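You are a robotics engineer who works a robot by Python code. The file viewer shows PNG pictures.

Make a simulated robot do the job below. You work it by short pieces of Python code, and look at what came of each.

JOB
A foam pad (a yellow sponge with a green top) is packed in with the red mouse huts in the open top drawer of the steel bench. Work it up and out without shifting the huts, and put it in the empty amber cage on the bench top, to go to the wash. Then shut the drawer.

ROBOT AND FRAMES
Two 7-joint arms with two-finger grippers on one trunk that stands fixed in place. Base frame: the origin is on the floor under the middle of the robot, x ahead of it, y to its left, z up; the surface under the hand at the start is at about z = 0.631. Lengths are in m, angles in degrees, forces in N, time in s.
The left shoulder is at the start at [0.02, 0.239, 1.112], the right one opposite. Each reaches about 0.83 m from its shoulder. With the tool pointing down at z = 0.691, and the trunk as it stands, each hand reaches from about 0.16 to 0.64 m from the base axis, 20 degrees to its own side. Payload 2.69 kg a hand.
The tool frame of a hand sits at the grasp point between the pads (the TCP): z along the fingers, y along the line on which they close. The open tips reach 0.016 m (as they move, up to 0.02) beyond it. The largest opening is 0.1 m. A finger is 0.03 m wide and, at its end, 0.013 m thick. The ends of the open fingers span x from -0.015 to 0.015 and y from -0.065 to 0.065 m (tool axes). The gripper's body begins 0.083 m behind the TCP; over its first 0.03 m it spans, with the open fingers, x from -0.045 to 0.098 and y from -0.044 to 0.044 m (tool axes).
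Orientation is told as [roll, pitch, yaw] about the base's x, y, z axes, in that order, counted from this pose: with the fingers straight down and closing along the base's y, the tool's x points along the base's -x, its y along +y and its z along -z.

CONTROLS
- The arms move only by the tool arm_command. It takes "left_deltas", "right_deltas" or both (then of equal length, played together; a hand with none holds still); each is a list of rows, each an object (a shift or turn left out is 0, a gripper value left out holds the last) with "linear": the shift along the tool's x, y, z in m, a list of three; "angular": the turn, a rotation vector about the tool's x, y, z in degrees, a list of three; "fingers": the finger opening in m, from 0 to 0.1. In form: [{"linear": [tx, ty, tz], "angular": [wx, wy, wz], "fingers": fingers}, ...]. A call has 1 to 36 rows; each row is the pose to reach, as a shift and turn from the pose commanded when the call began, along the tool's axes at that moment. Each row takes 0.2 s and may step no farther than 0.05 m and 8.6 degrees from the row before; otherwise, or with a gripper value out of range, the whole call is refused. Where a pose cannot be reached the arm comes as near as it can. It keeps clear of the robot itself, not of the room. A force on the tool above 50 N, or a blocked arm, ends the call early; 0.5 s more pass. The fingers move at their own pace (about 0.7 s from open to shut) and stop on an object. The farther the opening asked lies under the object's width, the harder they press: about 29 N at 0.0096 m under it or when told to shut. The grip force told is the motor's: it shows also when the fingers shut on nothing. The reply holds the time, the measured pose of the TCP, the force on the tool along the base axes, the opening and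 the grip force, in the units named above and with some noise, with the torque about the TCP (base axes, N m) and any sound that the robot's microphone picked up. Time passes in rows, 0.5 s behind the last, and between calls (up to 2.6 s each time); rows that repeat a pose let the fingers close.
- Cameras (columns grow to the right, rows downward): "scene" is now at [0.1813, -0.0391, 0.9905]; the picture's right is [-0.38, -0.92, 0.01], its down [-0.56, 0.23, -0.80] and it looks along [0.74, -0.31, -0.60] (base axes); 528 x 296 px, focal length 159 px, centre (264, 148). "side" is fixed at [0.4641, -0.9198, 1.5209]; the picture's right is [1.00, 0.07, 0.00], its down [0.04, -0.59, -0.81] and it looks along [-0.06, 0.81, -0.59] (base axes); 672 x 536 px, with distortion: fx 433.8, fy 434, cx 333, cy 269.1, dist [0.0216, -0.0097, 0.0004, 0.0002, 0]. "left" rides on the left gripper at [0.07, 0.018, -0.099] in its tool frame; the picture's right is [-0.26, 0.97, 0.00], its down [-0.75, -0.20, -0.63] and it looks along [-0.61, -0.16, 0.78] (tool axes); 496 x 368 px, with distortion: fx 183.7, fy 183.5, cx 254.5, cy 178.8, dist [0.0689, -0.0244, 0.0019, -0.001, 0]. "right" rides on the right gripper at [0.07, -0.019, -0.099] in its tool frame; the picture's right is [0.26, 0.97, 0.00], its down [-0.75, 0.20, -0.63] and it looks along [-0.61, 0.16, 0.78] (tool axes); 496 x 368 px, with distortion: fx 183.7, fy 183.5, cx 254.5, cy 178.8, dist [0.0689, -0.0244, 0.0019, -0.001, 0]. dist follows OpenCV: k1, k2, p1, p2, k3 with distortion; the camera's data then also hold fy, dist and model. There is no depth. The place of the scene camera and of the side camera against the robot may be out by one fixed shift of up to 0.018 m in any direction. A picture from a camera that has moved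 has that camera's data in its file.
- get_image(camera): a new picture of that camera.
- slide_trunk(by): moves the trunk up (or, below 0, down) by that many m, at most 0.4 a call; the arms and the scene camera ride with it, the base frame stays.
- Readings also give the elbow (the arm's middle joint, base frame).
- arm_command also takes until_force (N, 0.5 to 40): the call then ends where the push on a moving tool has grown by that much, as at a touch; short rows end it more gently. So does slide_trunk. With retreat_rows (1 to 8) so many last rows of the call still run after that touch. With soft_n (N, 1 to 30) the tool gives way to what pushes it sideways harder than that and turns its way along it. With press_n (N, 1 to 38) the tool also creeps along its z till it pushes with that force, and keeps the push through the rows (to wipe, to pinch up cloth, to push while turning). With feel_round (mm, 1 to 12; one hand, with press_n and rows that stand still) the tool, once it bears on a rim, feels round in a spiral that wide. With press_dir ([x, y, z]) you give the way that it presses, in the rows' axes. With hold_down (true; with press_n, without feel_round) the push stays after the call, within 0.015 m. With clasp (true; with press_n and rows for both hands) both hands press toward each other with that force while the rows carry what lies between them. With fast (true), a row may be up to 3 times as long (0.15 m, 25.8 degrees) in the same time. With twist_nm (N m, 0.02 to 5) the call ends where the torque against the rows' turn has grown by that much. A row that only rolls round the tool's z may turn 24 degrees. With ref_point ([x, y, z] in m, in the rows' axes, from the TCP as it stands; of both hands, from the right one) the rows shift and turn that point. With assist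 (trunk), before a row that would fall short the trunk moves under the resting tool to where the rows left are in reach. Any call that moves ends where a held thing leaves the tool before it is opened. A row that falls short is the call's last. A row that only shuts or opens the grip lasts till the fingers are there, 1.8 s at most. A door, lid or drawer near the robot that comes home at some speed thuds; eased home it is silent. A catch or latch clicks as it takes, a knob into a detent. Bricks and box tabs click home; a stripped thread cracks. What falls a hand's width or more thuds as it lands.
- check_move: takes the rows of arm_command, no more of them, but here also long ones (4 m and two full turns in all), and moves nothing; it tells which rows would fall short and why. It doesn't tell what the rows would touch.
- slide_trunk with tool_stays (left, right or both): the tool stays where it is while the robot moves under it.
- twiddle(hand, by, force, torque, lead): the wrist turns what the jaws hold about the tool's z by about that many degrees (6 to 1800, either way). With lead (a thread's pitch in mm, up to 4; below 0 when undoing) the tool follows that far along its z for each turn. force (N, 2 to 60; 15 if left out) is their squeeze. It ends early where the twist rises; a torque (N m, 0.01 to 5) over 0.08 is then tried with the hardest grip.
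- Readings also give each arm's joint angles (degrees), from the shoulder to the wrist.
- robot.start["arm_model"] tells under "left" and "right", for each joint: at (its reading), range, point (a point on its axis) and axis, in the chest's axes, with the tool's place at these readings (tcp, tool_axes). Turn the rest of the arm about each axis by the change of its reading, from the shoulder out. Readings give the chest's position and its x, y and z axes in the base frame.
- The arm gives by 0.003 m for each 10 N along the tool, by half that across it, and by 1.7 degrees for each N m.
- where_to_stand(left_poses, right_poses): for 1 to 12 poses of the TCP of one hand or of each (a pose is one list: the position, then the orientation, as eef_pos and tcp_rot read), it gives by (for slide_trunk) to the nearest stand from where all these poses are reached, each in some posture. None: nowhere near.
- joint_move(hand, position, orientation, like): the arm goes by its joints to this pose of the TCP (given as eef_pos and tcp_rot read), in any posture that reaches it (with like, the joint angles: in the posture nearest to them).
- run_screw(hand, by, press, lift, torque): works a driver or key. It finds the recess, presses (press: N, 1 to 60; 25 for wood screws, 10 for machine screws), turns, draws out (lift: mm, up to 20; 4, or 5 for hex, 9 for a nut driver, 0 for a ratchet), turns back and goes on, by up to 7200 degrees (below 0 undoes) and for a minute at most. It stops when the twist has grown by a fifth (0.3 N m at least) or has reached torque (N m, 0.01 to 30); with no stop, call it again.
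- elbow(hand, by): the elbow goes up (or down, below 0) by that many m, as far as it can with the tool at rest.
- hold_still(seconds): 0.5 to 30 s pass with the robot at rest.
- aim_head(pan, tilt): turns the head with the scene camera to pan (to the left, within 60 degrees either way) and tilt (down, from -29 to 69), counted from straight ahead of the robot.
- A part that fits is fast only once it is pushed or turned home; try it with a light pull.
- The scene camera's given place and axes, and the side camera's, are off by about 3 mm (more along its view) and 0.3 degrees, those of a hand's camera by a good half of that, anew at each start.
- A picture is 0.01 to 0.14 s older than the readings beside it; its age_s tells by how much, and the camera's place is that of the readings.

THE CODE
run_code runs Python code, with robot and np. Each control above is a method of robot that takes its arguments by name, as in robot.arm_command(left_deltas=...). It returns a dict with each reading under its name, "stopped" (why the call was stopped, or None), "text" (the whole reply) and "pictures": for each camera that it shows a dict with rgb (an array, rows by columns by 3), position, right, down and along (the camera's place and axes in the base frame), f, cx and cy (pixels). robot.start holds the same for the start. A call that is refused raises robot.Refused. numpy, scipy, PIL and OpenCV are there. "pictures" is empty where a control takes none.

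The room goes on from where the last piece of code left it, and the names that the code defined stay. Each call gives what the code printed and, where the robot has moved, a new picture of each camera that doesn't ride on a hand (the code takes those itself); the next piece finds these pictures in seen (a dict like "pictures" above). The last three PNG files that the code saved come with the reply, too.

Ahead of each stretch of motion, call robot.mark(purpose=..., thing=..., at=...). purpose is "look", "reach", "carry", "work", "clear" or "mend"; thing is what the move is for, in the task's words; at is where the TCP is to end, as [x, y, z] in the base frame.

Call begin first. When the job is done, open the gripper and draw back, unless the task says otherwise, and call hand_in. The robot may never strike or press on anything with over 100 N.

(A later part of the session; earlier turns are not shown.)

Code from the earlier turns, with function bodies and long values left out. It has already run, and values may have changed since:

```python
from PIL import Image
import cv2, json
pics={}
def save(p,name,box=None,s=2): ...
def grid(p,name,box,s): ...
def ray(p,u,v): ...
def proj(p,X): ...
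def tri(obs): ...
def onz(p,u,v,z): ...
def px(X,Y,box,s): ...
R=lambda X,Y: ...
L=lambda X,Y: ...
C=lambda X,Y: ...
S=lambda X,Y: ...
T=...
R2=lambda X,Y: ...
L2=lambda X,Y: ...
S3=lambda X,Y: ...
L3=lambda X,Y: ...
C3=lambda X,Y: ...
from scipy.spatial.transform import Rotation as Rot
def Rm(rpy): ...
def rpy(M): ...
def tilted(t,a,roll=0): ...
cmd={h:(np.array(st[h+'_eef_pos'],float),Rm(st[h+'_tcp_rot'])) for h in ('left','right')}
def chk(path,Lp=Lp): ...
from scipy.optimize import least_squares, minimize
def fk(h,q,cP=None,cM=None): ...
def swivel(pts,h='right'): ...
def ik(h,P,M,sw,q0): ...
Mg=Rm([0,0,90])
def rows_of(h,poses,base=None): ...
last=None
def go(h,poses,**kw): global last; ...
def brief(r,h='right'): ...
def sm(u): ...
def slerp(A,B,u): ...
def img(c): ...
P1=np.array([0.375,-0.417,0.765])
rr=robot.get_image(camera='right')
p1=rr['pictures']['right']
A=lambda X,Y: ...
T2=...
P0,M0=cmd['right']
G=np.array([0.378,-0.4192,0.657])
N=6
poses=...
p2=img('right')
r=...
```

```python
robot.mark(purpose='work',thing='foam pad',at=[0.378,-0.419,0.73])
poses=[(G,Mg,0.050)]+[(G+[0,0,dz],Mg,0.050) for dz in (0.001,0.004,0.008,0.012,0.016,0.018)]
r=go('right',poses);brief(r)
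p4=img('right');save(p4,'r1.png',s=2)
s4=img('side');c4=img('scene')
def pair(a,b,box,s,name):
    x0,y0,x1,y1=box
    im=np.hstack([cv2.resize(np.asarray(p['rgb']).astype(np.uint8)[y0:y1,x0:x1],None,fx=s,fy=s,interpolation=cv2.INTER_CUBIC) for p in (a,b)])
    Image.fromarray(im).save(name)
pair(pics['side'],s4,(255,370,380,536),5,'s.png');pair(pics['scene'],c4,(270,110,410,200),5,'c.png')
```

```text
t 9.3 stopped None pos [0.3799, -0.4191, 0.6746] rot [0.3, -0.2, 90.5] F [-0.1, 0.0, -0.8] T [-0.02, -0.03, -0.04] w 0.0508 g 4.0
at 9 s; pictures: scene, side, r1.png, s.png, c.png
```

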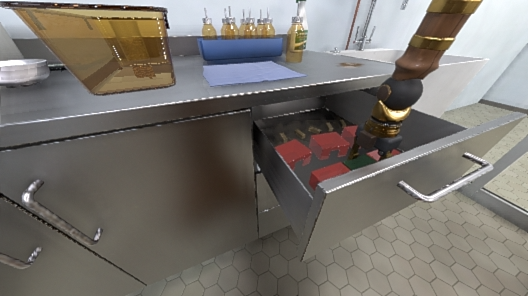

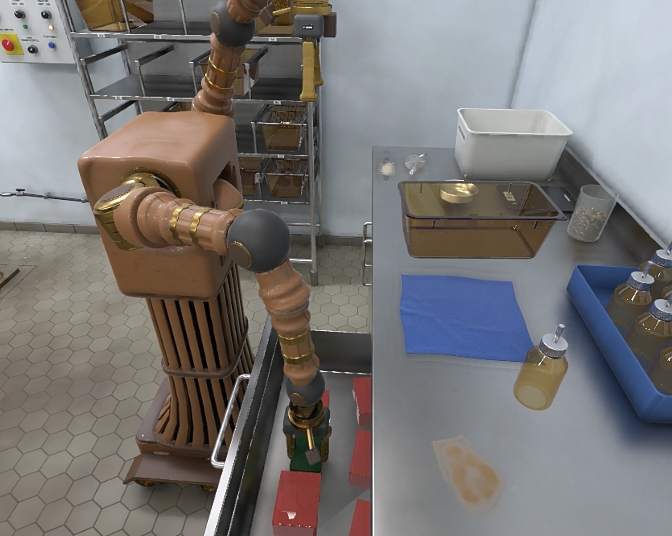

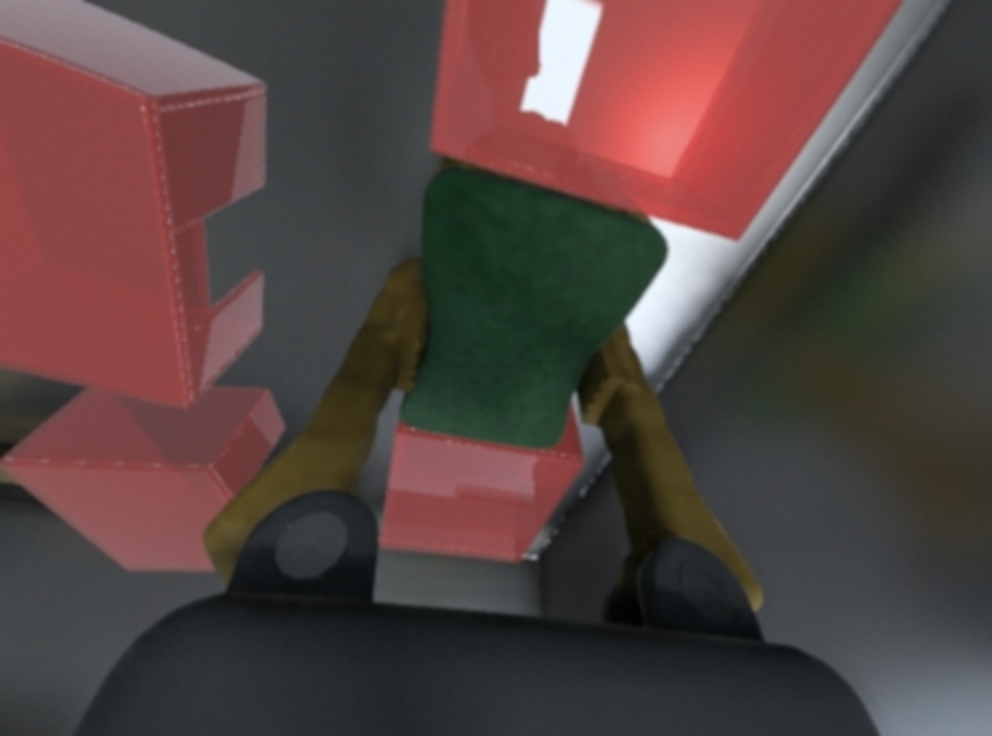

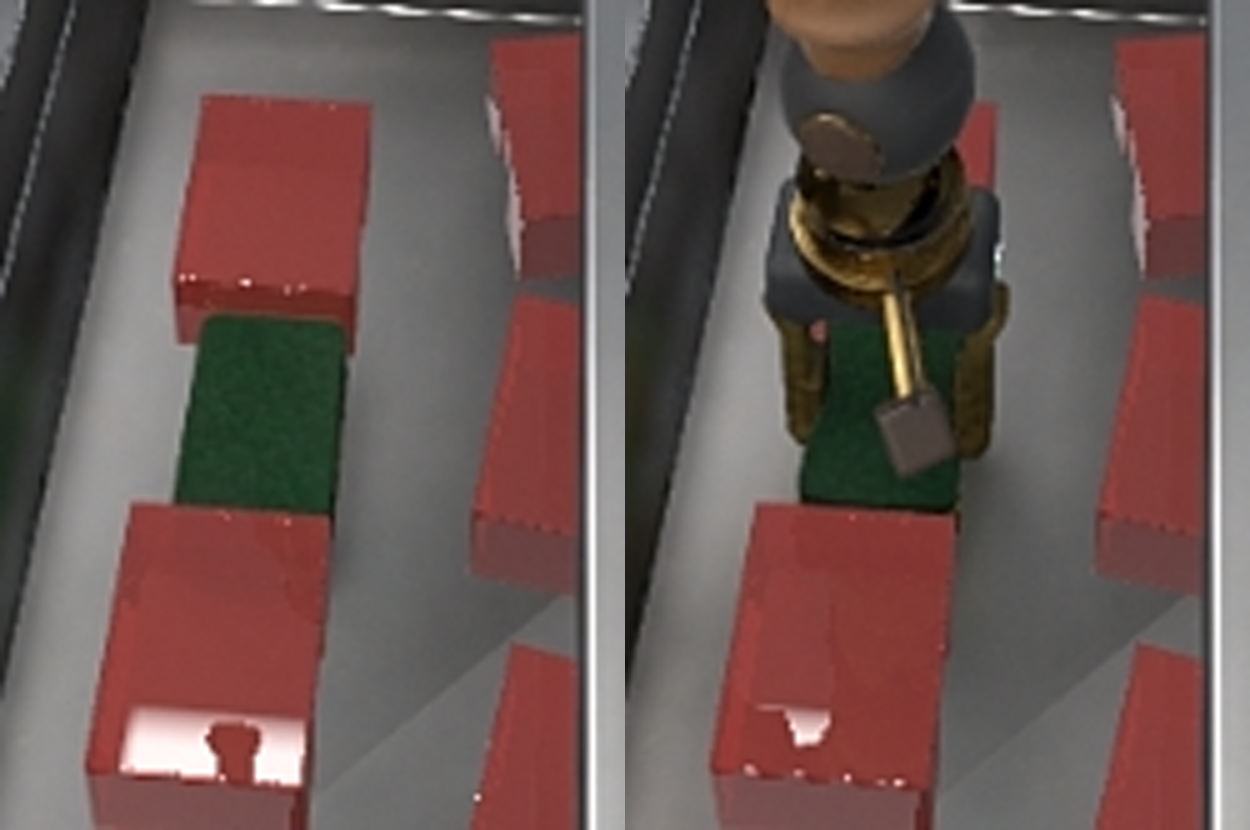

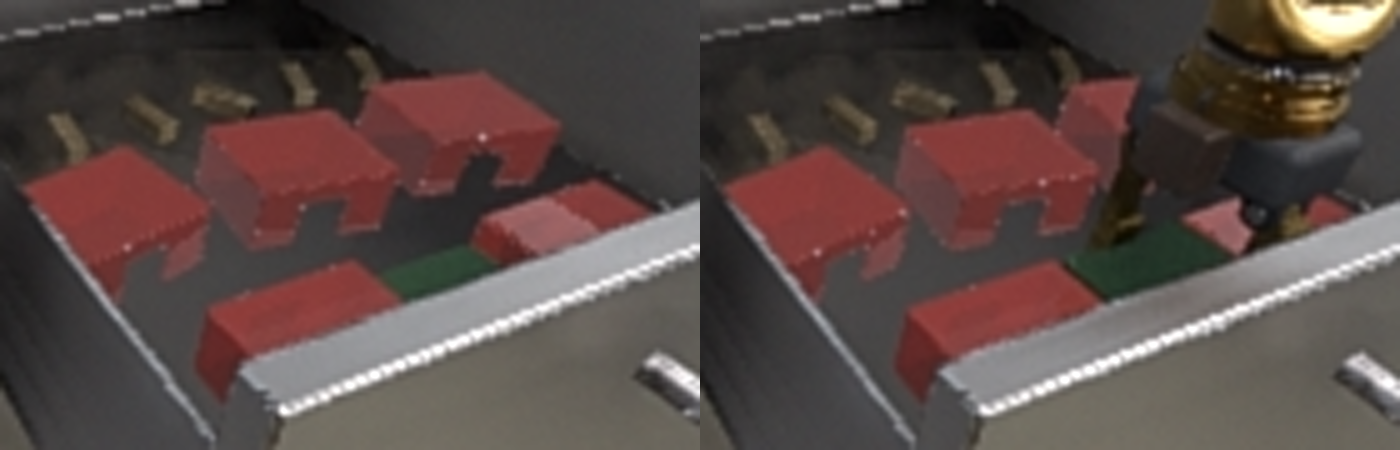

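```python
poses=[(G+[0,0,dz],Mg,0.050) for dz in (0.021,0.026,0.031,0.036,0.041,0.046,0.051,0.057,0.066,0.078,0.088)]
r=go('right',poses);brief(r)
p5=img('right');save(p5,'r1.png',s=2)
s5=img('side');c5=img('scene')
pair(pics['side'],s5,(255,370,380,536),5,'s.png');pair(pics['scene'],c5,(270,100,430,200),4.5,'c.png')
```

```text
t 12.0 stopped None pos [0.38, -0.4162, 0.7458] rot [0.3, -0.1, 90.5] F [-0.1, 0.7, -0.5] T [0.0, 0.0, 0.0] w 0.0508 g 4.4
at 12 s; pictures: scene, side, r1.png, s.png, c.png
```

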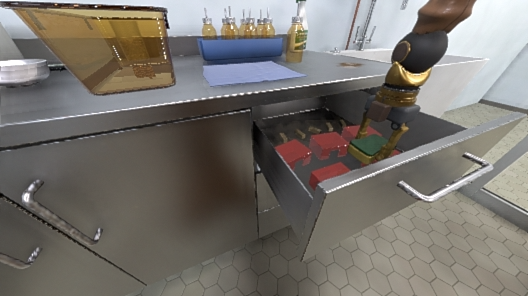

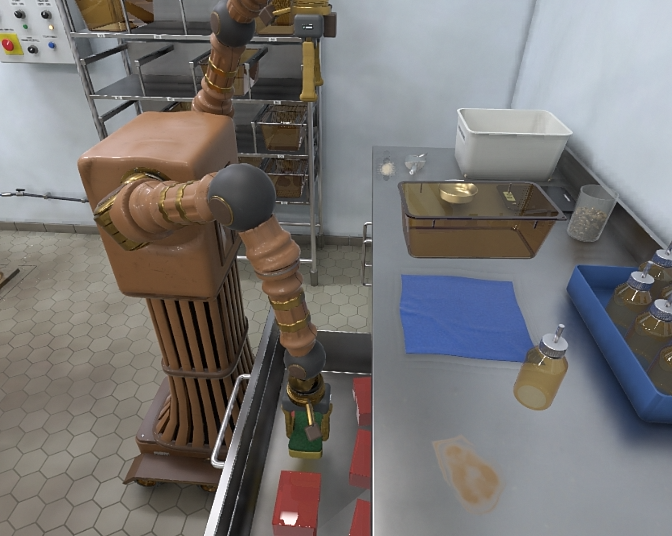

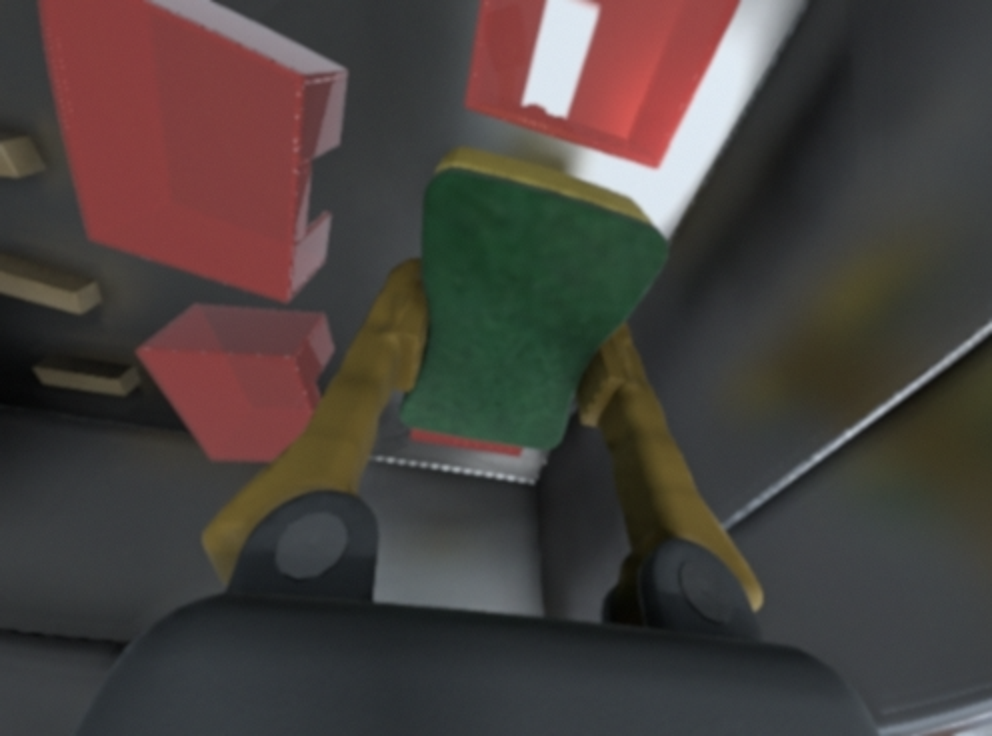

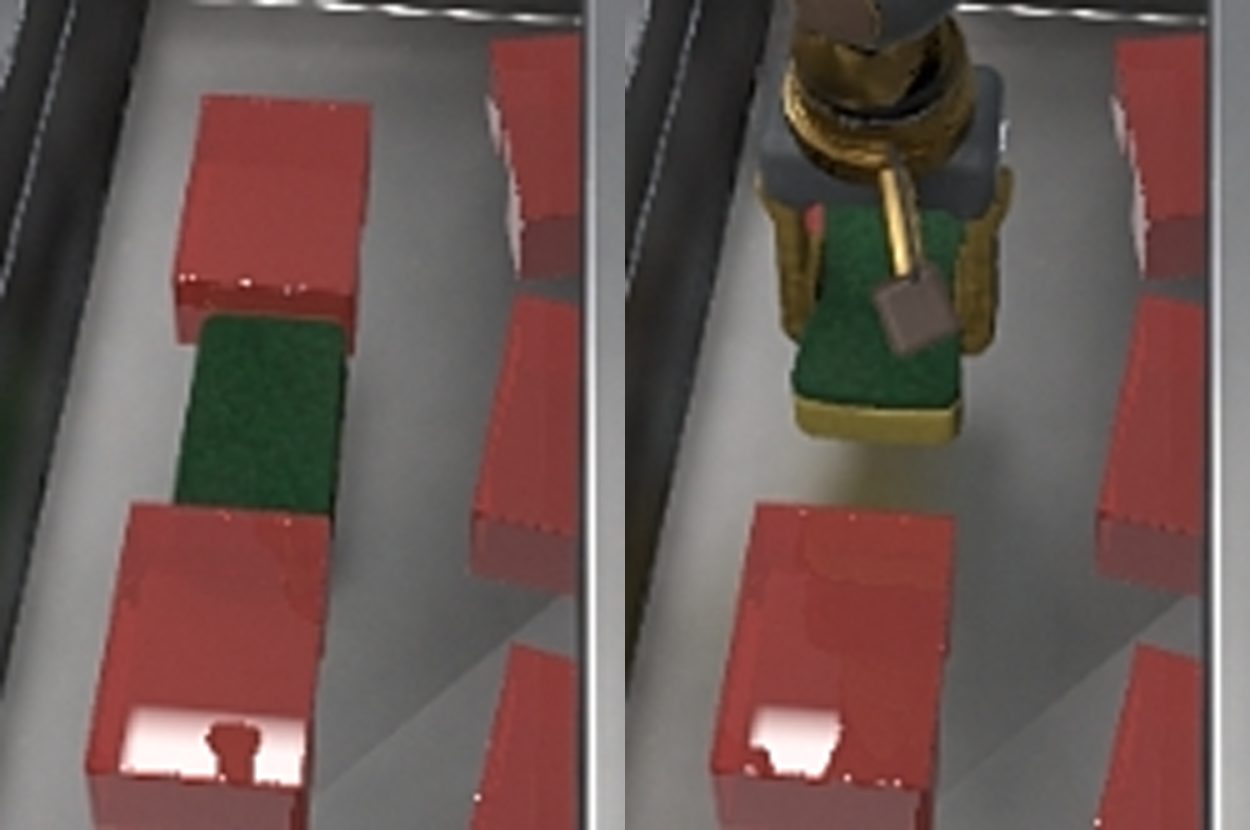

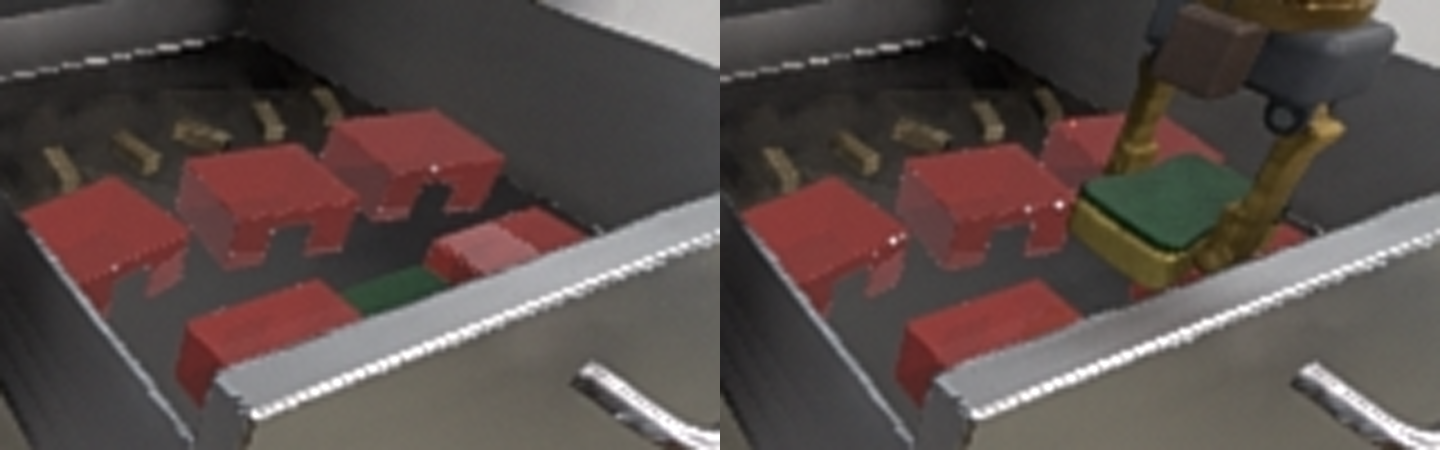

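```python
obs=dict(T2);obs.pop('floor corner');obs['a']=T['hutR near,-y'];obs['b']=T['hutR far,-y']
obs.update({'f1':[R2(919,164),L2(514,65),S(322,62),C(340,491)],'f2':[R2(912,183),L2(521,83),S(349,63),C(312,456)],'f3':[L2(63,222),C(1147,180)],'f4':[L2(72,234),C(1103,169)],
'h1':[R2(738,42),L2(352,70),S(203,346),C(758,516)],'h2':[L2(200,125),S(95,695),C(1003,388)],
'c1':[R2(634,437),L2(486,397),(pics['side'],406,353)],'c2':[R2(587,572),L2(551,521),(pics['side'],533,362)],'c3':[R2(748,597),L2(700,496),(pics['side'],512,281)],'c4':[L2(672,355),S3(105,622)],
'rim near -y':[S3(138,335),L3(130,328),C3(832,42)],'rim near +y':[S3(95,163),L3(620,200),C3(2,12)],'rim far -y':[S3(930,346),L3(245,782)],'bot near -y':[S3(152,532),L3(146,202),C3(876,424)],'bot far -y':[S3(768,538),L3(232,590)]})
keys=list(obs);X0=np.array([tri(obs[k])[0] for k in keys])
def res(v):
    ds,dc=v[:3],v[3:6];X=v[6:].reshape(-1,3);out=[]
    for k,x in zip(keys,X):
        for p,u,w in obs[k]:
            d=ds if p is pics['side'] else dc if p is pics['scene'] else 0
            out+=list(proj(p,x-d)[0]-[u,w])
    return np.r_[out,v[:6]/0.02]
sol=least_squares(res,np.r_[np.zeros(6),X0.ravel()],loss='soft_l1')
dS,dC=sol.x[:3],sol.x[3:6];print('side',dS,'scene',dC,'rms',np.sqrt(np.mean(sol.fun**2)))
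for k,x in zip(keys,sol.x[6:].reshape(-1,3)): print(k,x)
```

```text
side [ 0.0054 -0.0075 -0.0063] scene [ 0.0014  0.0042 -0.006 ] rms 0.66460867599703
hutR near,+y [ 0.3309 -0.4681  0.6768]
hutR far,+y [ 0.4114 -0.468   0.6808]
hutL near,-y [ 0.3335 -0.369   0.6805]
hutL near,+y [ 0.3312 -0.2686  0.6776]
hutL far,-y [ 0.411  -0.3684  0.6826]
hutL far,+y [ 0.4113 -0.2697  0.6804]
a [ 0.3322 -0.5692  0.6802]
b [ 0.4123 -0.5698  0.6812]
f1 [ 0.2628 -0.1501  0.83  ]
f2 [ 0.2769 -0.1488  0.8308]
f3 [ 0.2601 -0.6847  0.8392]
f4 [ 0.2754 -0.6899  0.8378]
h1 [ 0.2225 -0.3255  0.779 ]
h2 [ 0.222  -0.5186  0.7762]
c1 [ 0.569  -0.3254  0.8788]
c2 [ 0.8099 -0.3316  0.8828]
c3 [ 0.8341 -0.0743  0.8775]
c4 [ 0.571  -0.0673  0.8804]
rim near -y [ 0.5787 -0.0177  1.0116]
rim near +y [0.5699 0.1746 1.0097]
rim far -y [0.9464 0.0053 1.0089]
bot near -y [0.5981 0.0081 0.8835]
bot far -y [0.9136 0.0291 0.8821]
at 12 s; pictures: none, as the robot has not moved
```

```python
from scipy.spatial import cKDTree
ang=np.radians(3.2);Rc=Rot.from_euler('z',ang).as_matrix();Oc=np.array([0.5715,0.0785,0])  # middle of near outer rim edge
def ring(x0,x1,hw,z):
    xs=np.arange(x0,x1,0.004);ys=np.arange(-hw,hw,0.004)
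    return np.array([[x,s*hw,z] for x in xs for s in (-1,1)]+[[x,y,z] for y in ys for x in (x0,x1)])
cg=[ring(0,0.372,0.102,1.011)]+[ring(0.013+0.016*u,0.36-0.016*u,0.089-0.016*u,1.011-0.128*u) for u in np.linspace(0,1,17)]
cage=np.vstack(cg)@Rc.T+Oc
def sdbox(p,lo,hi):
    c=(np.array(lo)+hi)/2;h=(np.array(hi)-lo)/2;q=abs(p-c)-h
    return np.linalg.norm(np.maximum(q,0),axis=1)+np.minimum(q.max(1),0)
def clear(P,M,pad=True,w=0.08):
    p=(cage-P)@M
    d={'fing':sdbox(p,[-.015,-w/2-.018,-.085],[.015,w/2+.018,.02]).min(),'body':sdbox(p,[-.028,-.046,-.122],[.028,.046,-.08]).min(),'box':sdbox(p,[-.046,-.026,-.125],[0,.026,-.082]).min(),
       'cam':sdbox(p,[.06,-.04,-.13],[.1,0,-.083]).min()}
    q=np.c_[np.hypot(p[:,0],p[:,1])-0.039,abs(p[:,2]+0.155)-0.038]
    d['fl']=(np.linalg.norm(np.maximum(q,0),axis=1)+np.minimum(q.max(1),0)).min()
    d['sph']=(np.linalg.norm(p-[0,0,-.208],axis=1)-0.048).min()
    if pad:d['pad']=sdbox(p,[-.049,-.031,-.007],[.049,.031,.025]).min()
    return d
Sh=np.array([0.019,-0.239,1.112])
def low(P,M): return min((P+M@np.array([sx*.047,sy*.029,.024]))[2] for sx in(-1,1) for sy in (-1,1))
for reach in (0.605,0.612,0.618):
    f=lambda v:low(v[:3],tilted(v[3]*100,v[4]*100))*100
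    cons=[{'type':'ineq','fun':lambda v:100*(np.array(list(clear(v[:3],tilted(v[3]*100,v[4]*100)).values()))-0.010)},
          {'type':'ineq','fun':lambda v:100*(reach-np.linalg.norm(v[:3]-0.205*tilted(v[3]*100,v[4]*100)[:,2]-Sh))}]
    o=minimize(f,[0.69,0.08,0.97,.4,.15],constraints=cons,method='SLSQP')
    v=o.x;print(reach,v,o.fun/100,{k:round(x,3) for k,x in clear(v[:3],tilted(v[3]*100,v[4]*100)).items()},v[:3]-0.205*tilted(v[3]*100,v[4]*100)[:,2])
```

```text
0.605 [ -0.0179  -0.2573   0.3062 -18.116  543.8631] 0.2732266054317409 {'fing': np.float64(0.813), 'body': np.float64(0.776), 'box': np.float64(0.793), 'cam': np.float64(0.725), 'fl': np.float64(0.718), 'sph': np.float64(0.688), 'pad': np.float64(0.853)} [ 0.019 -0.239  0.507]
0.612 [0.7074 0.082  0.9727 0.4619 0.2146] 0.9222183752268855 {'fing': np.float64(0.01), 'body': np.float64(0.015), 'box': np.float64(0.01), 'cam': np.float64(0.087), 'fl': np.float64(0.021), 'sph': np.float64(0.058), 'pad': np.float64(0.034)} [0.5698 0.0278 1.1147]
0.618 [0.7094 0.0743 0.9676 0.4479 0.1187] 0.9174384790864313 {'fing': np.float64(0.01), 'body': np.float64(0.019), 'box': np.float64(0.01), 'cam': np.float64(0.086), 'fl': np.float64(0.019), 'sph': np.float64(0.056), 'pad': np.float64(0.031)} [0.5681 0.0446 1.1131]
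at 12 s; pictures: none, as the robot has not moved
```

```python
cage_all=cage;cage=cage_all[(cage_all[:,0]<0.78)&((cage_all[:,2]>1.0)|(np.arange(len(cage_all))%5==0))]
best=[]
for reach in (0.606,0.614):
  b=[]
  for t in (25,30,35,40,45):
    for a_ in (0,10,20,30,40):
      for roll in (-30,-15,0,15,30):
        M=tilted(t,a_,roll)
        for wy in (0.0,0.015,0.03,0.045):
            ok=None
            for wz in np.arange(1.16,1.06,-0.005):
                W=np.array([0.019+np.sqrt(reach**2-(wy+0.239)**2-(wz-1.112)**2),wy,wz]);P=W+0.205*M[:,2]
                if min(clear(P,M,w=0.072).values())<0.008: break
                ok=(round(low(P,M),4),t,a_,roll,P.round(4),W.round(4))
            if ok:b.append(ok)
  b.sort(key=lambda x:x[0]);print(reach);[print('  ',x) for x in b[:8]]
```

```text
0.606
   (np.float64(0.919), 45, 30, 30, array([0.6947, 0.0875, 0.975 ]), array([0.5691, 0.015 , 1.12  ]))
   (np.float64(0.919), 45, 40, 30, array([0.6869, 0.0932, 0.975 ]), array([0.5758, 0.    , 1.12  ]))
   (np.float64(0.9207), 45, 20, 15, array([0.6982, 0.0796, 0.975 ]), array([0.562, 0.03 , 1.12 ]))
   (np.float64(0.9207), 45, 30, 15, array([0.6947, 0.0875, 0.975 ]), array([0.5691, 0.015 , 1.12  ]))
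   (np.float64(0.924), 45, 20, -30, array([0.6981, 0.0796, 0.98  ]), array([0.5619, 0.03  , 1.125 ]))
   (np.float64(0.924), 45, 20, 30, array([0.6981, 0.0796, 0.98  ]), array([0.5619, 0.03  , 1.125 ]))
   (np.float64(0.924), 45, 30, -30, array([0.6946, 0.0875, 0.98  ]), array([0.569, 0.015, 1.125]))
   (np.float64(0.9241), 40, 30, 30, array([0.6828, 0.0809, 0.978 ]), array([0.5687, 0.015 , 1.135 ]))
0.614
   (np.float64(0.909), 45, 30, 30, array([0.7035, 0.0875, 0.965 ]), array([0.578, 0.015, 1.11 ]))
   (np.float64(0.9106), 40, 20, 15, array([0.6947, 0.0751, 0.963 ]), array([0.5709, 0.03  , 1.12  ]))
   (np.float64(0.9107), 45, 20, 15, array([0.7071, 0.0796, 0.965 ]), array([0.5709, 0.03  , 1.11  ]))
   (np.float64(0.9107), 45, 30, 15, array([0.7035, 0.0875, 0.965 ]), array([0.578, 0.015, 1.11 ]))
   (np.float64(0.914), 45, 20, -30, array([0.7071, 0.0796, 0.97  ]), array([0.5709, 0.03  , 1.115 ]))
   (np.float64(0.914), 45, 20, 30, array([0.7071, 0.0796, 0.97  ]), array([0.5709, 0.03  , 1.115 ]))
   (np.float64(0.914), 45, 30, -30, array([0.7035, 0.0875, 0.97  ]), array([0.578, 0.015, 1.115]))
   (np.float64(0.914), 45, 40, 30, array([0.6956, 0.0932, 0.97  ]), array([0.5846, 0.    , 1.115 ]))
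at 12 s; pictures: none, as the robot has not moved
```

```python
cage=cage_all
def bez(pts,u):
    p=np.array(pts,float)
    while len(p)>1:p=p[:-1]*(1-u)+p[1:]*u
    return p[0]
def arcpath(pts,N,ease=0.6):
    us=np.linspace(0,1,400);B=np.array([bez(pts,u) for u in us]);s=np.r_[0,np.cumsum(np.linalg.norm(np.diff(B,axis=0),axis=1))]
    fr=[ease*sm(i/N)+(1-ease)*i/N for i in range(1,N+1)]
    return [bez(pts,np.interp(f*s[-1],s,us)) for f in fr],fr
def steps(h,poses):
    q=[cmd[h]]+list(poses)
    return max(np.linalg.norm(np.array(a[0])-b[0]) for a,b in zip(q,q[1:])),max(np.degrees(Rot.from_matrix(a[1].T@b[1]).magnitude()) for a,b in zip(q,q[1:]))
cmd['right']=(np.array([0.3798,-0.4168,0.7456]),Rm([0.25,-0.1,90.45]))
P0,M0=cmd['right'];Ppre=np.array([0.662,0.064,1.092]);N=24
ps,fr=arcpath([P0,[0.378,-0.417,1.05],[0.42,-0.30,1.13],[0.58,-0.03,1.115],Ppre],N)
carry=[]
for i,(p,f) in enumerate(zip(ps,fr)):
    u=np.clip((i+1-3)/(N-4),0,1);u=0.5*u+0.5*sm(u);ut=sm((f-0.2)/0.7)
    carry.append((p,tilted(42*ut,-90+110*u,15*u),0.05))
L0=cmd['left'];Lp=(np.array([0.36,0.26,1.29]),L0[1])
lc=[(L0[0]+(Lp[0]-L0[0])*sm(i/14),L0[1]) for i in range(1,N+1)]
print(steps('right',carry),steps('left',lc))
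for p,M,_ in carry: print(p,rpy(M).round(0),round(low(p,M),3),round(min(clear(p,M,w=0.05).values()),3))
for Pf,Mf in [([0.695,0.076,0.963],tilted(40,20,15)),([0.70,0.077,0.963],tilted(42,20,15)),([0.697,0.072,0.955],tilted(39,20,15)),([0.703,0.075,0.95],tilted(39,20,15))]:
    full=carry+[(Ppre+(np.array(Pf)-Ppre)*u,slerp(carry[-1][1],Mf,u)) for u in (0.25,.5,.75,1)]
    print(Pf,np.linalg.norm(Pf-0.205*Mf[:,2]-Sh),low(np.array(Pf),Mf),min(clear(np.array(Pf),Mf,w=.072).values()),robot.check_move(right_deltas=rows_of('right',full),left_deltas=rows_of('left',lc+[lc[-1]]*4))['text'])
```

```text
(np.float64(0.04268690509563336), np.float64(7.6921326054760595)) (np.float64(0.03398471311713955), np.float64(0.0))
[ 0.3798 -0.4167  0.7612] [ 0.  0. 90.] 0.737 0.394
[ 0.3798 -0.4162  0.7812] [ 0.  0. 90.] 0.757 0.392
[ 0.3802 -0.4149  0.8054] [ 0.  0. 90.] 0.781 0.39
[ 0.381  -0.4125  0.8332] [ 0.  0. 93.] 0.809 0.387
[ 0.3826 -0.4082  0.864 ] [ 0.  0. 96.] 0.84 0.379
[ 0.3853 -0.4014  0.8973] [  0.   0. 100.] 0.873 0.372
[ 0.3896 -0.391   0.932 ] [ -0.   0. 104.] 0.908 0.361
[ 0.3963 -0.3759  0.9669] [ -0.   2. 109.] 0.941 0.342
[ 0.4059 -0.3553  1.0001] [ -0.   4. 114.] 0.972 0.319
[ 0.4187 -0.3291  1.0295] [ -1.   8. 120.] 0.999 0.293
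[ 0.4344 -0.2983  1.0537] [ -1.  12. 126.] 1.02 0.263
[ 0.4523 -0.2643  1.0723] [ -2.  16. 131.] 1.035 0.23
[ 0.4717 -0.2288  1.0859] [ -3.  21. 137.] 1.045 0.194
[ 0.492  -0.1929  1.0953] [ -4.  26. 142.] 1.051 0.158
[ 0.5126 -0.1575  1.1014] [ -5.  30. 148.] 1.055 0.125
[ 0.5332 -0.1231  1.1048] [ -7.  34. 153.] 1.056 0.092
[ 0.5535 -0.0902  1.1063] [ -8.  37. 158.] 1.056 0.066
[ 0.5731 -0.0594  1.1062] [-10.  39. 162.] 1.054 0.052
[ 0.5918 -0.031   1.105 ] [-11.  40. 167.] 1.052 0.043
[ 0.6094 -0.0053  1.1029] [-12.  41. 171.] 1.05 0.037
[0.6255 0.0174 1.1003] [-12.  40. 174.] 1.047 0.034
[0.6398 0.0366 1.0975] [-13.  40. 178.] 1.044 0.037
[0.6521 0.0523 1.0946] [ -13.   40. -180.] 1.041 0.045
[0.662 0.064 1.092] [ -13.   40. -180.] 1.039 0.052
[0.695, 0.076, 0.963] 0.6146749076252364 0.9106087265885054 0.008998838747518986 every row is in reach
[0.7, 0.077, 0.963] 0.6141928265415679 0.9097646605049322 0.008983389406660179 every row is in reach
[0.697, 0.072, 0.955] 0.6174305055850285 0.9030547634673632 0.006454241819664938 every row is in reach
[0.703, 0.075, 0.95] 0.624139223161169 0.8980547634673632 0.008668207069360584 every row is in reach
at 12 s; pictures: scene, side
```

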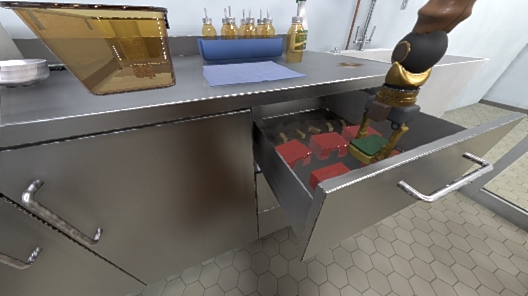

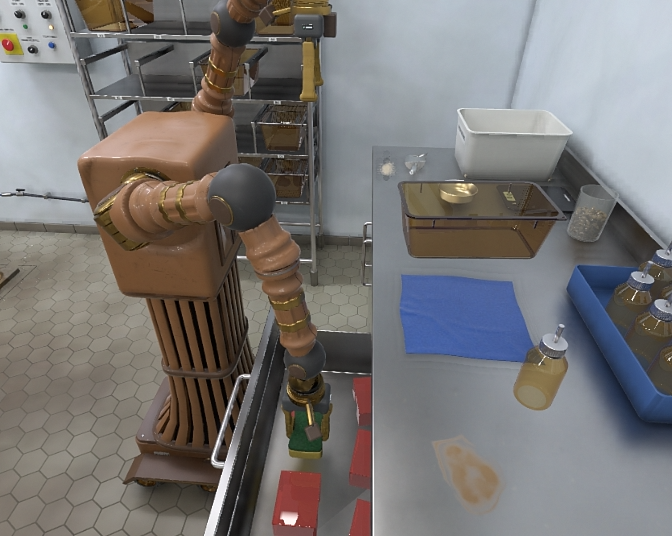

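```python
robot.mark(purpose='carry',thing='foam pad',at=[0.705,0.076,0.95])
r=robot.arm_command(right_deltas=rows_of('right',carry),left_deltas=rows_of('left',lc));print(r['text'])
def sync(h,r): cmd[h]=(np.array(r[h+'_eef_pos']),Rm(r[h+'_tcp_rot']))
sync('right',r);sync('left',r)
p6=img('right');l6=img('left');s6=img('side');c6=img('scene')
def overlay(p,X,name,s=2.5,d=0,box=None):
    a=np.asarray(p['rgb']).astype(np.uint8);x0=y0=0
    if box: x0,y0,x1,y1=box;a=a[y0:y1,x0:x1]
    im=cv2.resize(a,None,fx=s,fy=s,interpolation=cv2.INTER_CUBIC)
    X=np.array(X)-d;V=X-p['position'];X=X[(V@p['along'])/np.linalg.norm(V,axis=1)>0.5]
    for u,v in proj(p,X): cv2.circle(im,(int((u-x0+.5)*s),int((v-y0+.5)*s)),1,(255,0,0),-1)
    Image.fromarray(im).save(name)
cv=cage[(cage[:,2]>1.01)|(cage[:,2]<0.885)]
overlay(p6,cv,'r.png');overlay(l6,cv,'l.png')
```

```text
time: 17.4
left_eef_pos: [0.3646, 0.2616, 1.2817]
left_tcp_rot: [0.1, 1.1, 0.0]
left_wrist_force: [-0.5, -0.4, -0.4]
left_wrist_torque: [0.01, 0.02, 0.01]
left_width: 0.0999
left_grasp_force: 0.0
left_joint angles: [172.0, 28.4, 34.1, 84.1, -28.8, -103.9, 27.0]
left_elbow: [0.0866, 0.3779, 1.3972]
right_eef_pos: [0.6624, 0.0598, 1.0906]
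right_tcp_rot: [-12.9, 39.9, -180.0]
right_wrist_force: [0.1, -0.6, 0.2]
right_wrist_torque: [0.0, -0.01, 0.03]
right_width: 0.0508
right_grasp_force: 4.6
right_joint angles: [132.5, -13.9, 30.5, 57.9, -32.1, -34.8, -139.3]
right_elbow: [0.2649, -0.1464, 1.3027]
left joints allow a turn about the tool's z of: [210.0, -140.0]
right joints allow a turn about the tool's z of: [10.0, -40.0]
trunk travel left (down, up): [-0.339, 0.351]
chest position: [0.0184, -0.0001, 1.1113]
chest axes: [[0.9999, 0.0, -0.0172], [0.0, 1.0, 0.0001], [0.0172, -0.0001, 0.9999]]
head pan, tilt: [-22.6, 36.1]
at 17 s; pictures: scene, side, r.png, l.png
```

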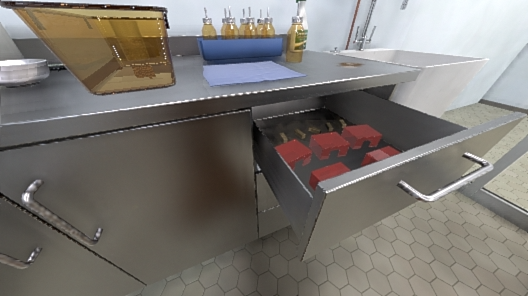

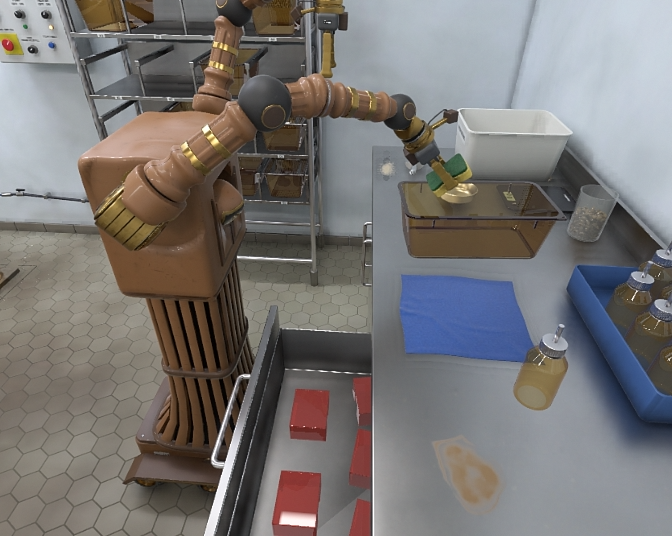

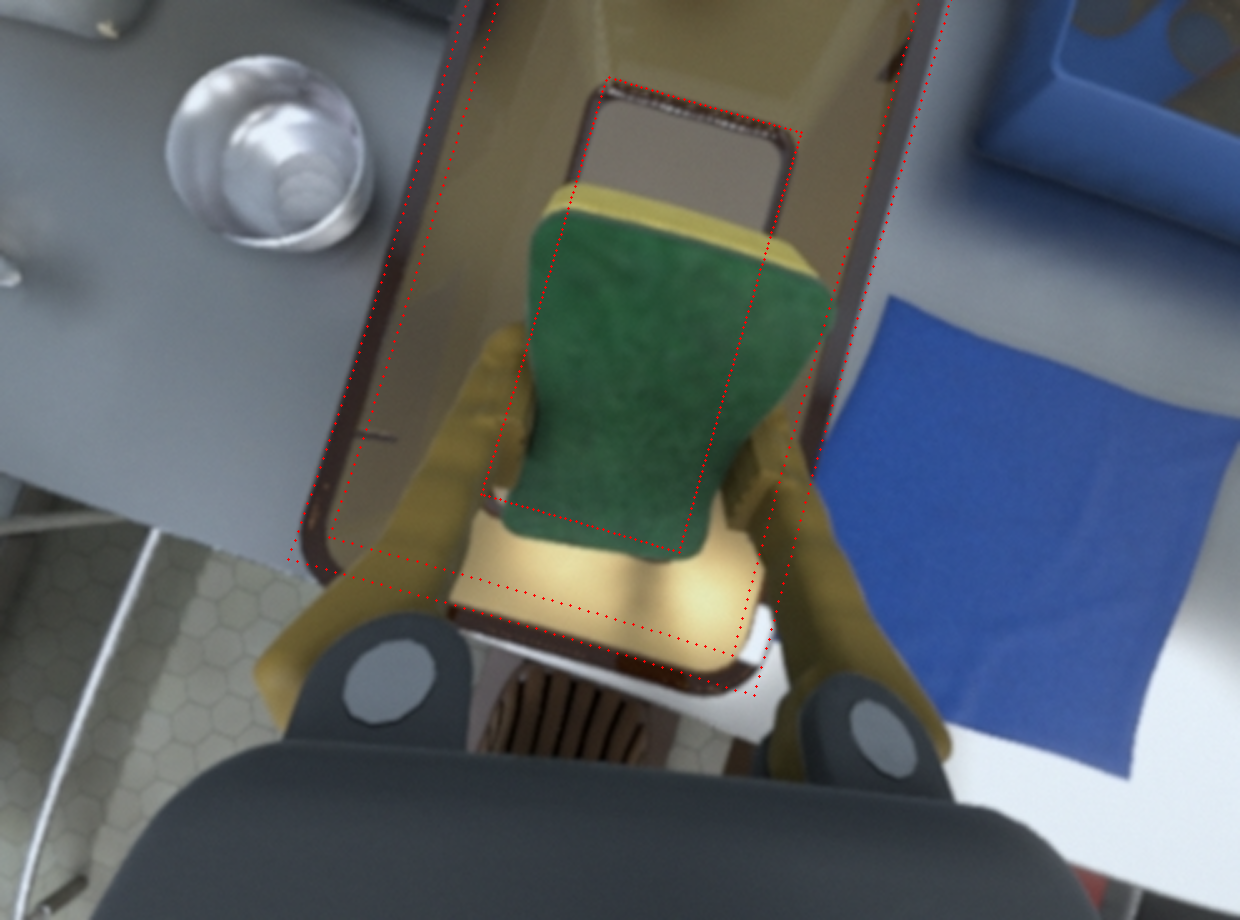

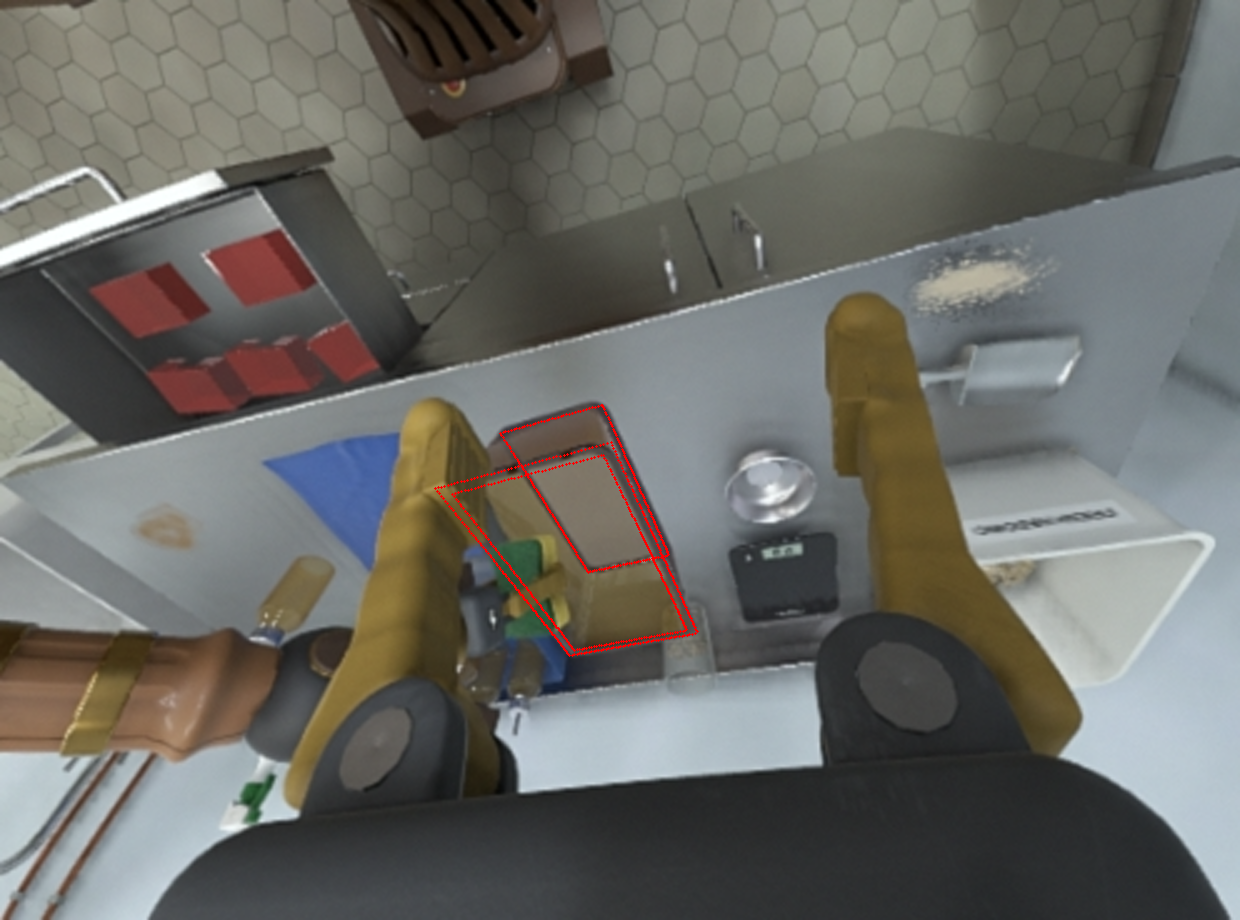

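```python
B=lambda X,Y:(p6,*px(X,Y,(0,0),2.5))
for z in (1.008,1.014):
    print(z,'inner near',onz(*B(470,607),z),onz(*B(670,664),z),'outer',onz(*B(470,625),z),onz(*B(670,686),z),'right in',onz(*B(812,390),z),onz(*B(897,80),z),'left in',onz(*B(340,480),z),onz(*B(455,100),z))
print('left cam near rim',[onz(l6,*px(X,Y,(0,0),2.5),1.011) for X,Y in [(560,455),(500,473)]])
overlay(s6,cv,'s.png',s=5,d=dS,box=(370,85,580,270))
cage=cage_all+[-0.007,0,0]
P0,M0=cmd['right']
res_=[]
for t,a_,roll in [(34,20,15),(37,20,15),(40,20,15),(37,28,25),(34,28,25),(37,12,8)]:
  M=tilted(t,a_,roll)
  for wy in (0.02,0.035):
    for reach in (0.638,0.632,0.626,0.62):
        ok=None
        for wz in np.arange(1.15,1.06,-0.003):
            W=np.array([0.019+np.sqrt(reach**2-(wy+0.239)**2-(wz-1.112)**2),wy,wz]);P=W+0.205*M[:,2]
            if min(clear(P,M,w=0.074).values())<0.009 or low(P,M)<0.882: break
            ok=P
        if ok is None: continue
        tx=robot.check_move(right_deltas=rows_of('right',[(P0+(ok-P0)*u,slerp(M0,M,u)) for u in (.33,.66,1)]))['text']
        print(t,a_,roll,wy,reach,ok,round(low(ok,M),3),tx[:110])
        if tx.startswith('every'):break
```

```text
1.008 inner near [0.5701 0.103  1.008 ] [0.5761 0.0136 1.008 ] outer [0.5631 0.1002 1.008 ] [0.5676 0.0106 1.008 ] right in [ 0.7094 -0.0065  1.008 ] [0.8529 0.0041 1.008 ] left in [0.6029 0.1748 1.008 ] [0.7787 0.1868 1.008 ]
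1.014 inner near [0.5724 0.1016 1.014 ] [0.5783 0.0148 1.014 ] outer [0.5656 0.0989 1.014 ] [0.57   0.0119 1.014 ] right in [ 0.7077 -0.0047  1.014 ] [0.8469 0.0056 1.014 ] left in [0.6042 0.1713 1.014 ] [0.7749 0.1829 1.014 ]
left cam near rim [array([0.5676, 0.1244, 1.011 ]), array([0.5745, 0.054 , 1.011 ])]
34 20 15 0.035 0.638 [0.7027 0.0742 0.956 ] 0.907 right hand would fall short: row 3 (row 3: joint 2 at its end (1 is at the shoulder); short by 0.032 m and 2.0
34 20 15 0.035 0.632 [0.6961 0.0742 0.953 ] 0.904 right hand would fall short: row 3 (row 3: joint 2 at its end (1 is at the shoulder); short by 0.019 m and 1.0
34 20 15 0.035 0.626 [0.6895 0.0742 0.95  ] 0.901 right hand would fall short: row 3 (row 3: the arm would meet the robot's body; short by 0.003 m and 0.0 degre
34 20 15 0.035 0.62 [0.6828 0.0742 0.953 ] 0.904 every row is in reach
37 20 15 0.035 0.638 [0.7111 0.0772 0.9473] 0.896 right hand would fall short: row 3 (row 3: joint 2 at its end (1 is at the shoulder); short by 0.026 m and 1.0
37 20 15 0.035 0.632 [0.7044 0.0772 0.9413] 0.89 right hand would fall short: row 3 (row 3: joint 2 at its end (1 is at the shoulder); short by 0.016 m and 0.0
37 20 15 0.035 0.626 [0.6977 0.0772 0.9413] 0.89 every row is in reach
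40 20 15 0.035 0.638 [0.7187 0.0801 0.936 ] 0.884 right hand would fall short: row 3 (row 3: joint 2 at its end (1 is at the shoulder); short by 0.03 m and 0.0 
40 20 15 0.035 0.632 [0.712  0.0801 0.936 ] 0.884 right hand would fall short: row 3 (row 3: joint 2 at its end (1 is at the shoulder); short by 0.017 m and 0.0
40 20 15 0.035 0.626 [0.7054 0.0801 0.936 ] 0.884 every row is in reach
37 28 25 0.02 0.638 [0.7104 0.0779 0.9743] 0.922 right hand would fall short: row 3 (row 3: joint 2 at its end (1 is at the shoulder); short by 0.029 m and 2.0
37 28 25 0.02 0.632 [0.7038 0.0779 0.9743] 0.922 right hand would fall short: row 3 (row 3: joint 2 at its end (1 is at the shoulder); short by 0.016 m and 1.0
37 28 25 0.02 0.626 [0.6974 0.0779 0.9713] 0.919 every row is in reach
37 28 25 0.035 0.638 [0.704  0.0929 0.9353] 0.883 right hand would fall short: row 3 (row 3: joint 2 at its end (1 is at the shoulder); short by 0.03 m and 1.0 
37 28 25 0.035 0.632 [0.6973 0.0929 0.9353] 0.883 right hand would fall short: row 3 (row 3: joint 2 at its end (1 is at the shoulder); short by 0.017 m and 1.0
37 28 25 0.035 0.626 [0.6908 0.0929 0.9443] 0.892 every row is in reach
34 28 25 0.02 0.638 [0.702  0.0738 0.98  ] 0.929 right hand would fall short: row 3 (row 3: the arm is stretched; short by 0.028 m and 2.0 degrees; no clear po
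34 28 25 0.02 0.632 [0.6955 0.0738 0.98  ] 0.929 right hand would fall short: row 3 (row 3: joint 2 at its end (1 is at the shoulder); short by 0.015 m and 1.0
34 28 25 0.02 0.626 [0.689  0.0738 0.977 ] 0.926 every row is in reach
34 28 25 0.035 0.638 [0.6963 0.0888 0.935 ] 0.884 right hand would fall short: row 3 (row 3: the arm would meet the robot's body; short by 0.031 m and 2.0 degre
34 28 25 0.035 0.632 [0.6897 0.0888 0.935 ] 0.884 right hand would fall short: row 3 (row 3: joint 2 at its end (1 is at the shoulder); short by 0.016 m and 1.0
34 28 25 0.035 0.626 [0.683  0.0888 0.947 ] 0.896 every row is in reach
at 17 s; pictures: scene, side, s.png
```

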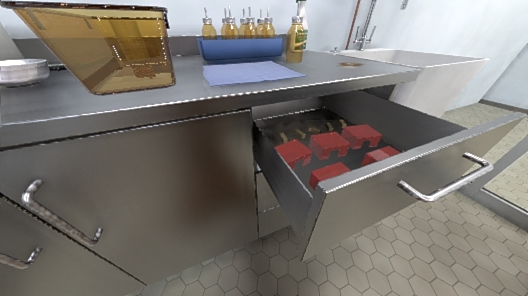

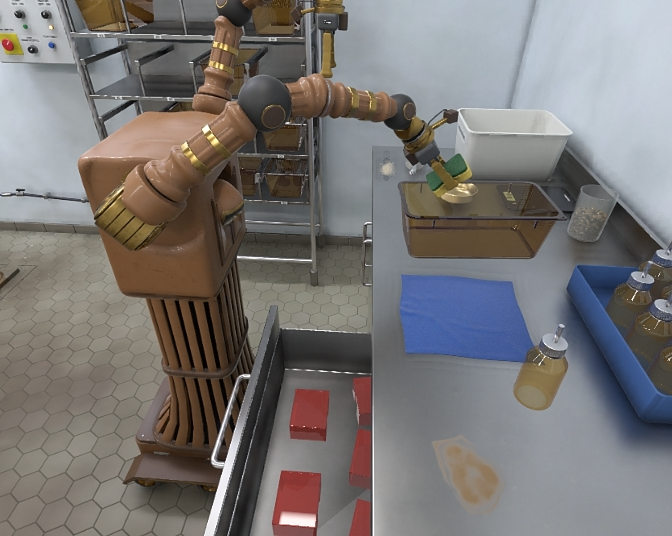

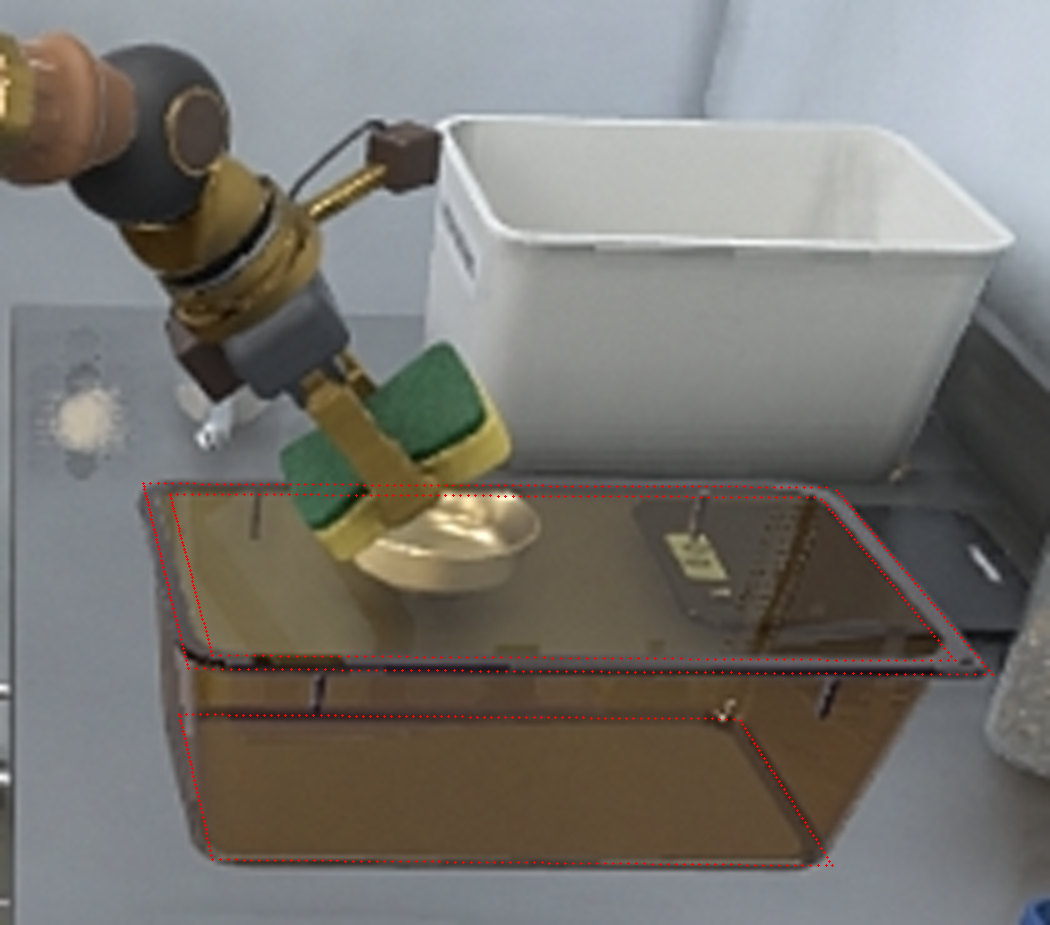

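```python
cage=cage_all+[-0.010,0,0]
Pf=np.array([0.7035,0.080,0.938]);Mf=tilted(40,20,15)
P0,M0=cmd['right'];N=11
ps,fr=arcpath([P0,[0.70,0.078,1.03],Pf],N,ease=0.85)
down=[(p,slerp(M0,Mf,f),0.05) for p,f in zip(ps,fr)]
print([round(min(clear(p,M,w=0.05).values()),3) for p,M,_ in down],[round(np.linalg.norm(p-0.205*M[:,2]-Sh),3) for p,M,_ in down])
tx=robot.check_move(right_deltas=rows_of('right',down))['text'];print(tx)
if tx.startswith('every'):
    r=go('right',down);print(r['text'])
    p7=img('right');s7=img('side');c7=img('scene')
    save(p7,'r.png',s=2);save(s7,'s.png',(370,120,580,280),5);save(c7,'c.png',(0,0,260,130),4.5)
```

```text
[np.float64(0.047), np.float64(0.045), np.float64(0.039), np.float64(0.036), np.float64(0.034), np.float64(0.031), np.float64(0.025), np.float64(0.02), np.float64(0.018), np.float64(0.014), np.float64(0.014)] [np.float64(0.591), np.float64(0.595), np.float64(0.6), np.float64(0.606), np.float64(0.611), np.float64(0.615), np.float64(0.618), np.float64(0.621), np.float64(0.623), np.float64(0.624), np.float64(0.624)]
every row is in reach
time: 20.0
left_eef_pos: [0.3647, 0.2618, 1.2817]
left_tcp_rot: [0.1, 1.1, 0.0]
left_wrist_force: [0.1, -0.2, -0.6]
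left_wrist_torque: [0.0, 0.0, 0.01]
left_width: 0.0999
left_grasp_force: 0.0
left_joint angles: [172.0, 28.4, 34.1, 83.9, -28.8, -104.0, 27.0]
left_elbow: [0.0861, 0.3755, 1.3947]
right_eef_pos: [0.7062, 0.0833, 0.9385]
right_tcp_rot: [-11.9, 38.3, -179.3]
right_wrist_force: [-0.2, 0.1, 1.0]
right_wrist_torque: [0.01, 0.04, -0.03]
right_width: 0.0508
right_grasp_force: 4.0
right_joint angles: [105.5, -19.7, 29.4, 34.5, -41.8, -34.5, -139.6]
right_elbow: [0.3138, -0.1155, 1.1673]
right joints allow a turn about the tool's z of: [10.0, -20.0]
trunk travel left (down, up): [-0.339, 0.351]
chest position: [0.0192, 0.0005, 1.1116]
chest axes: [[0.9998, 0.0, -0.0173], [0.0, 1.0, 0.0], [0.0173, 0.0, 0.9998]]
head pan, tilt: [-22.6, 36.1]
at 20 s; pictures: scene, side, r.png, s.png, c.png
```

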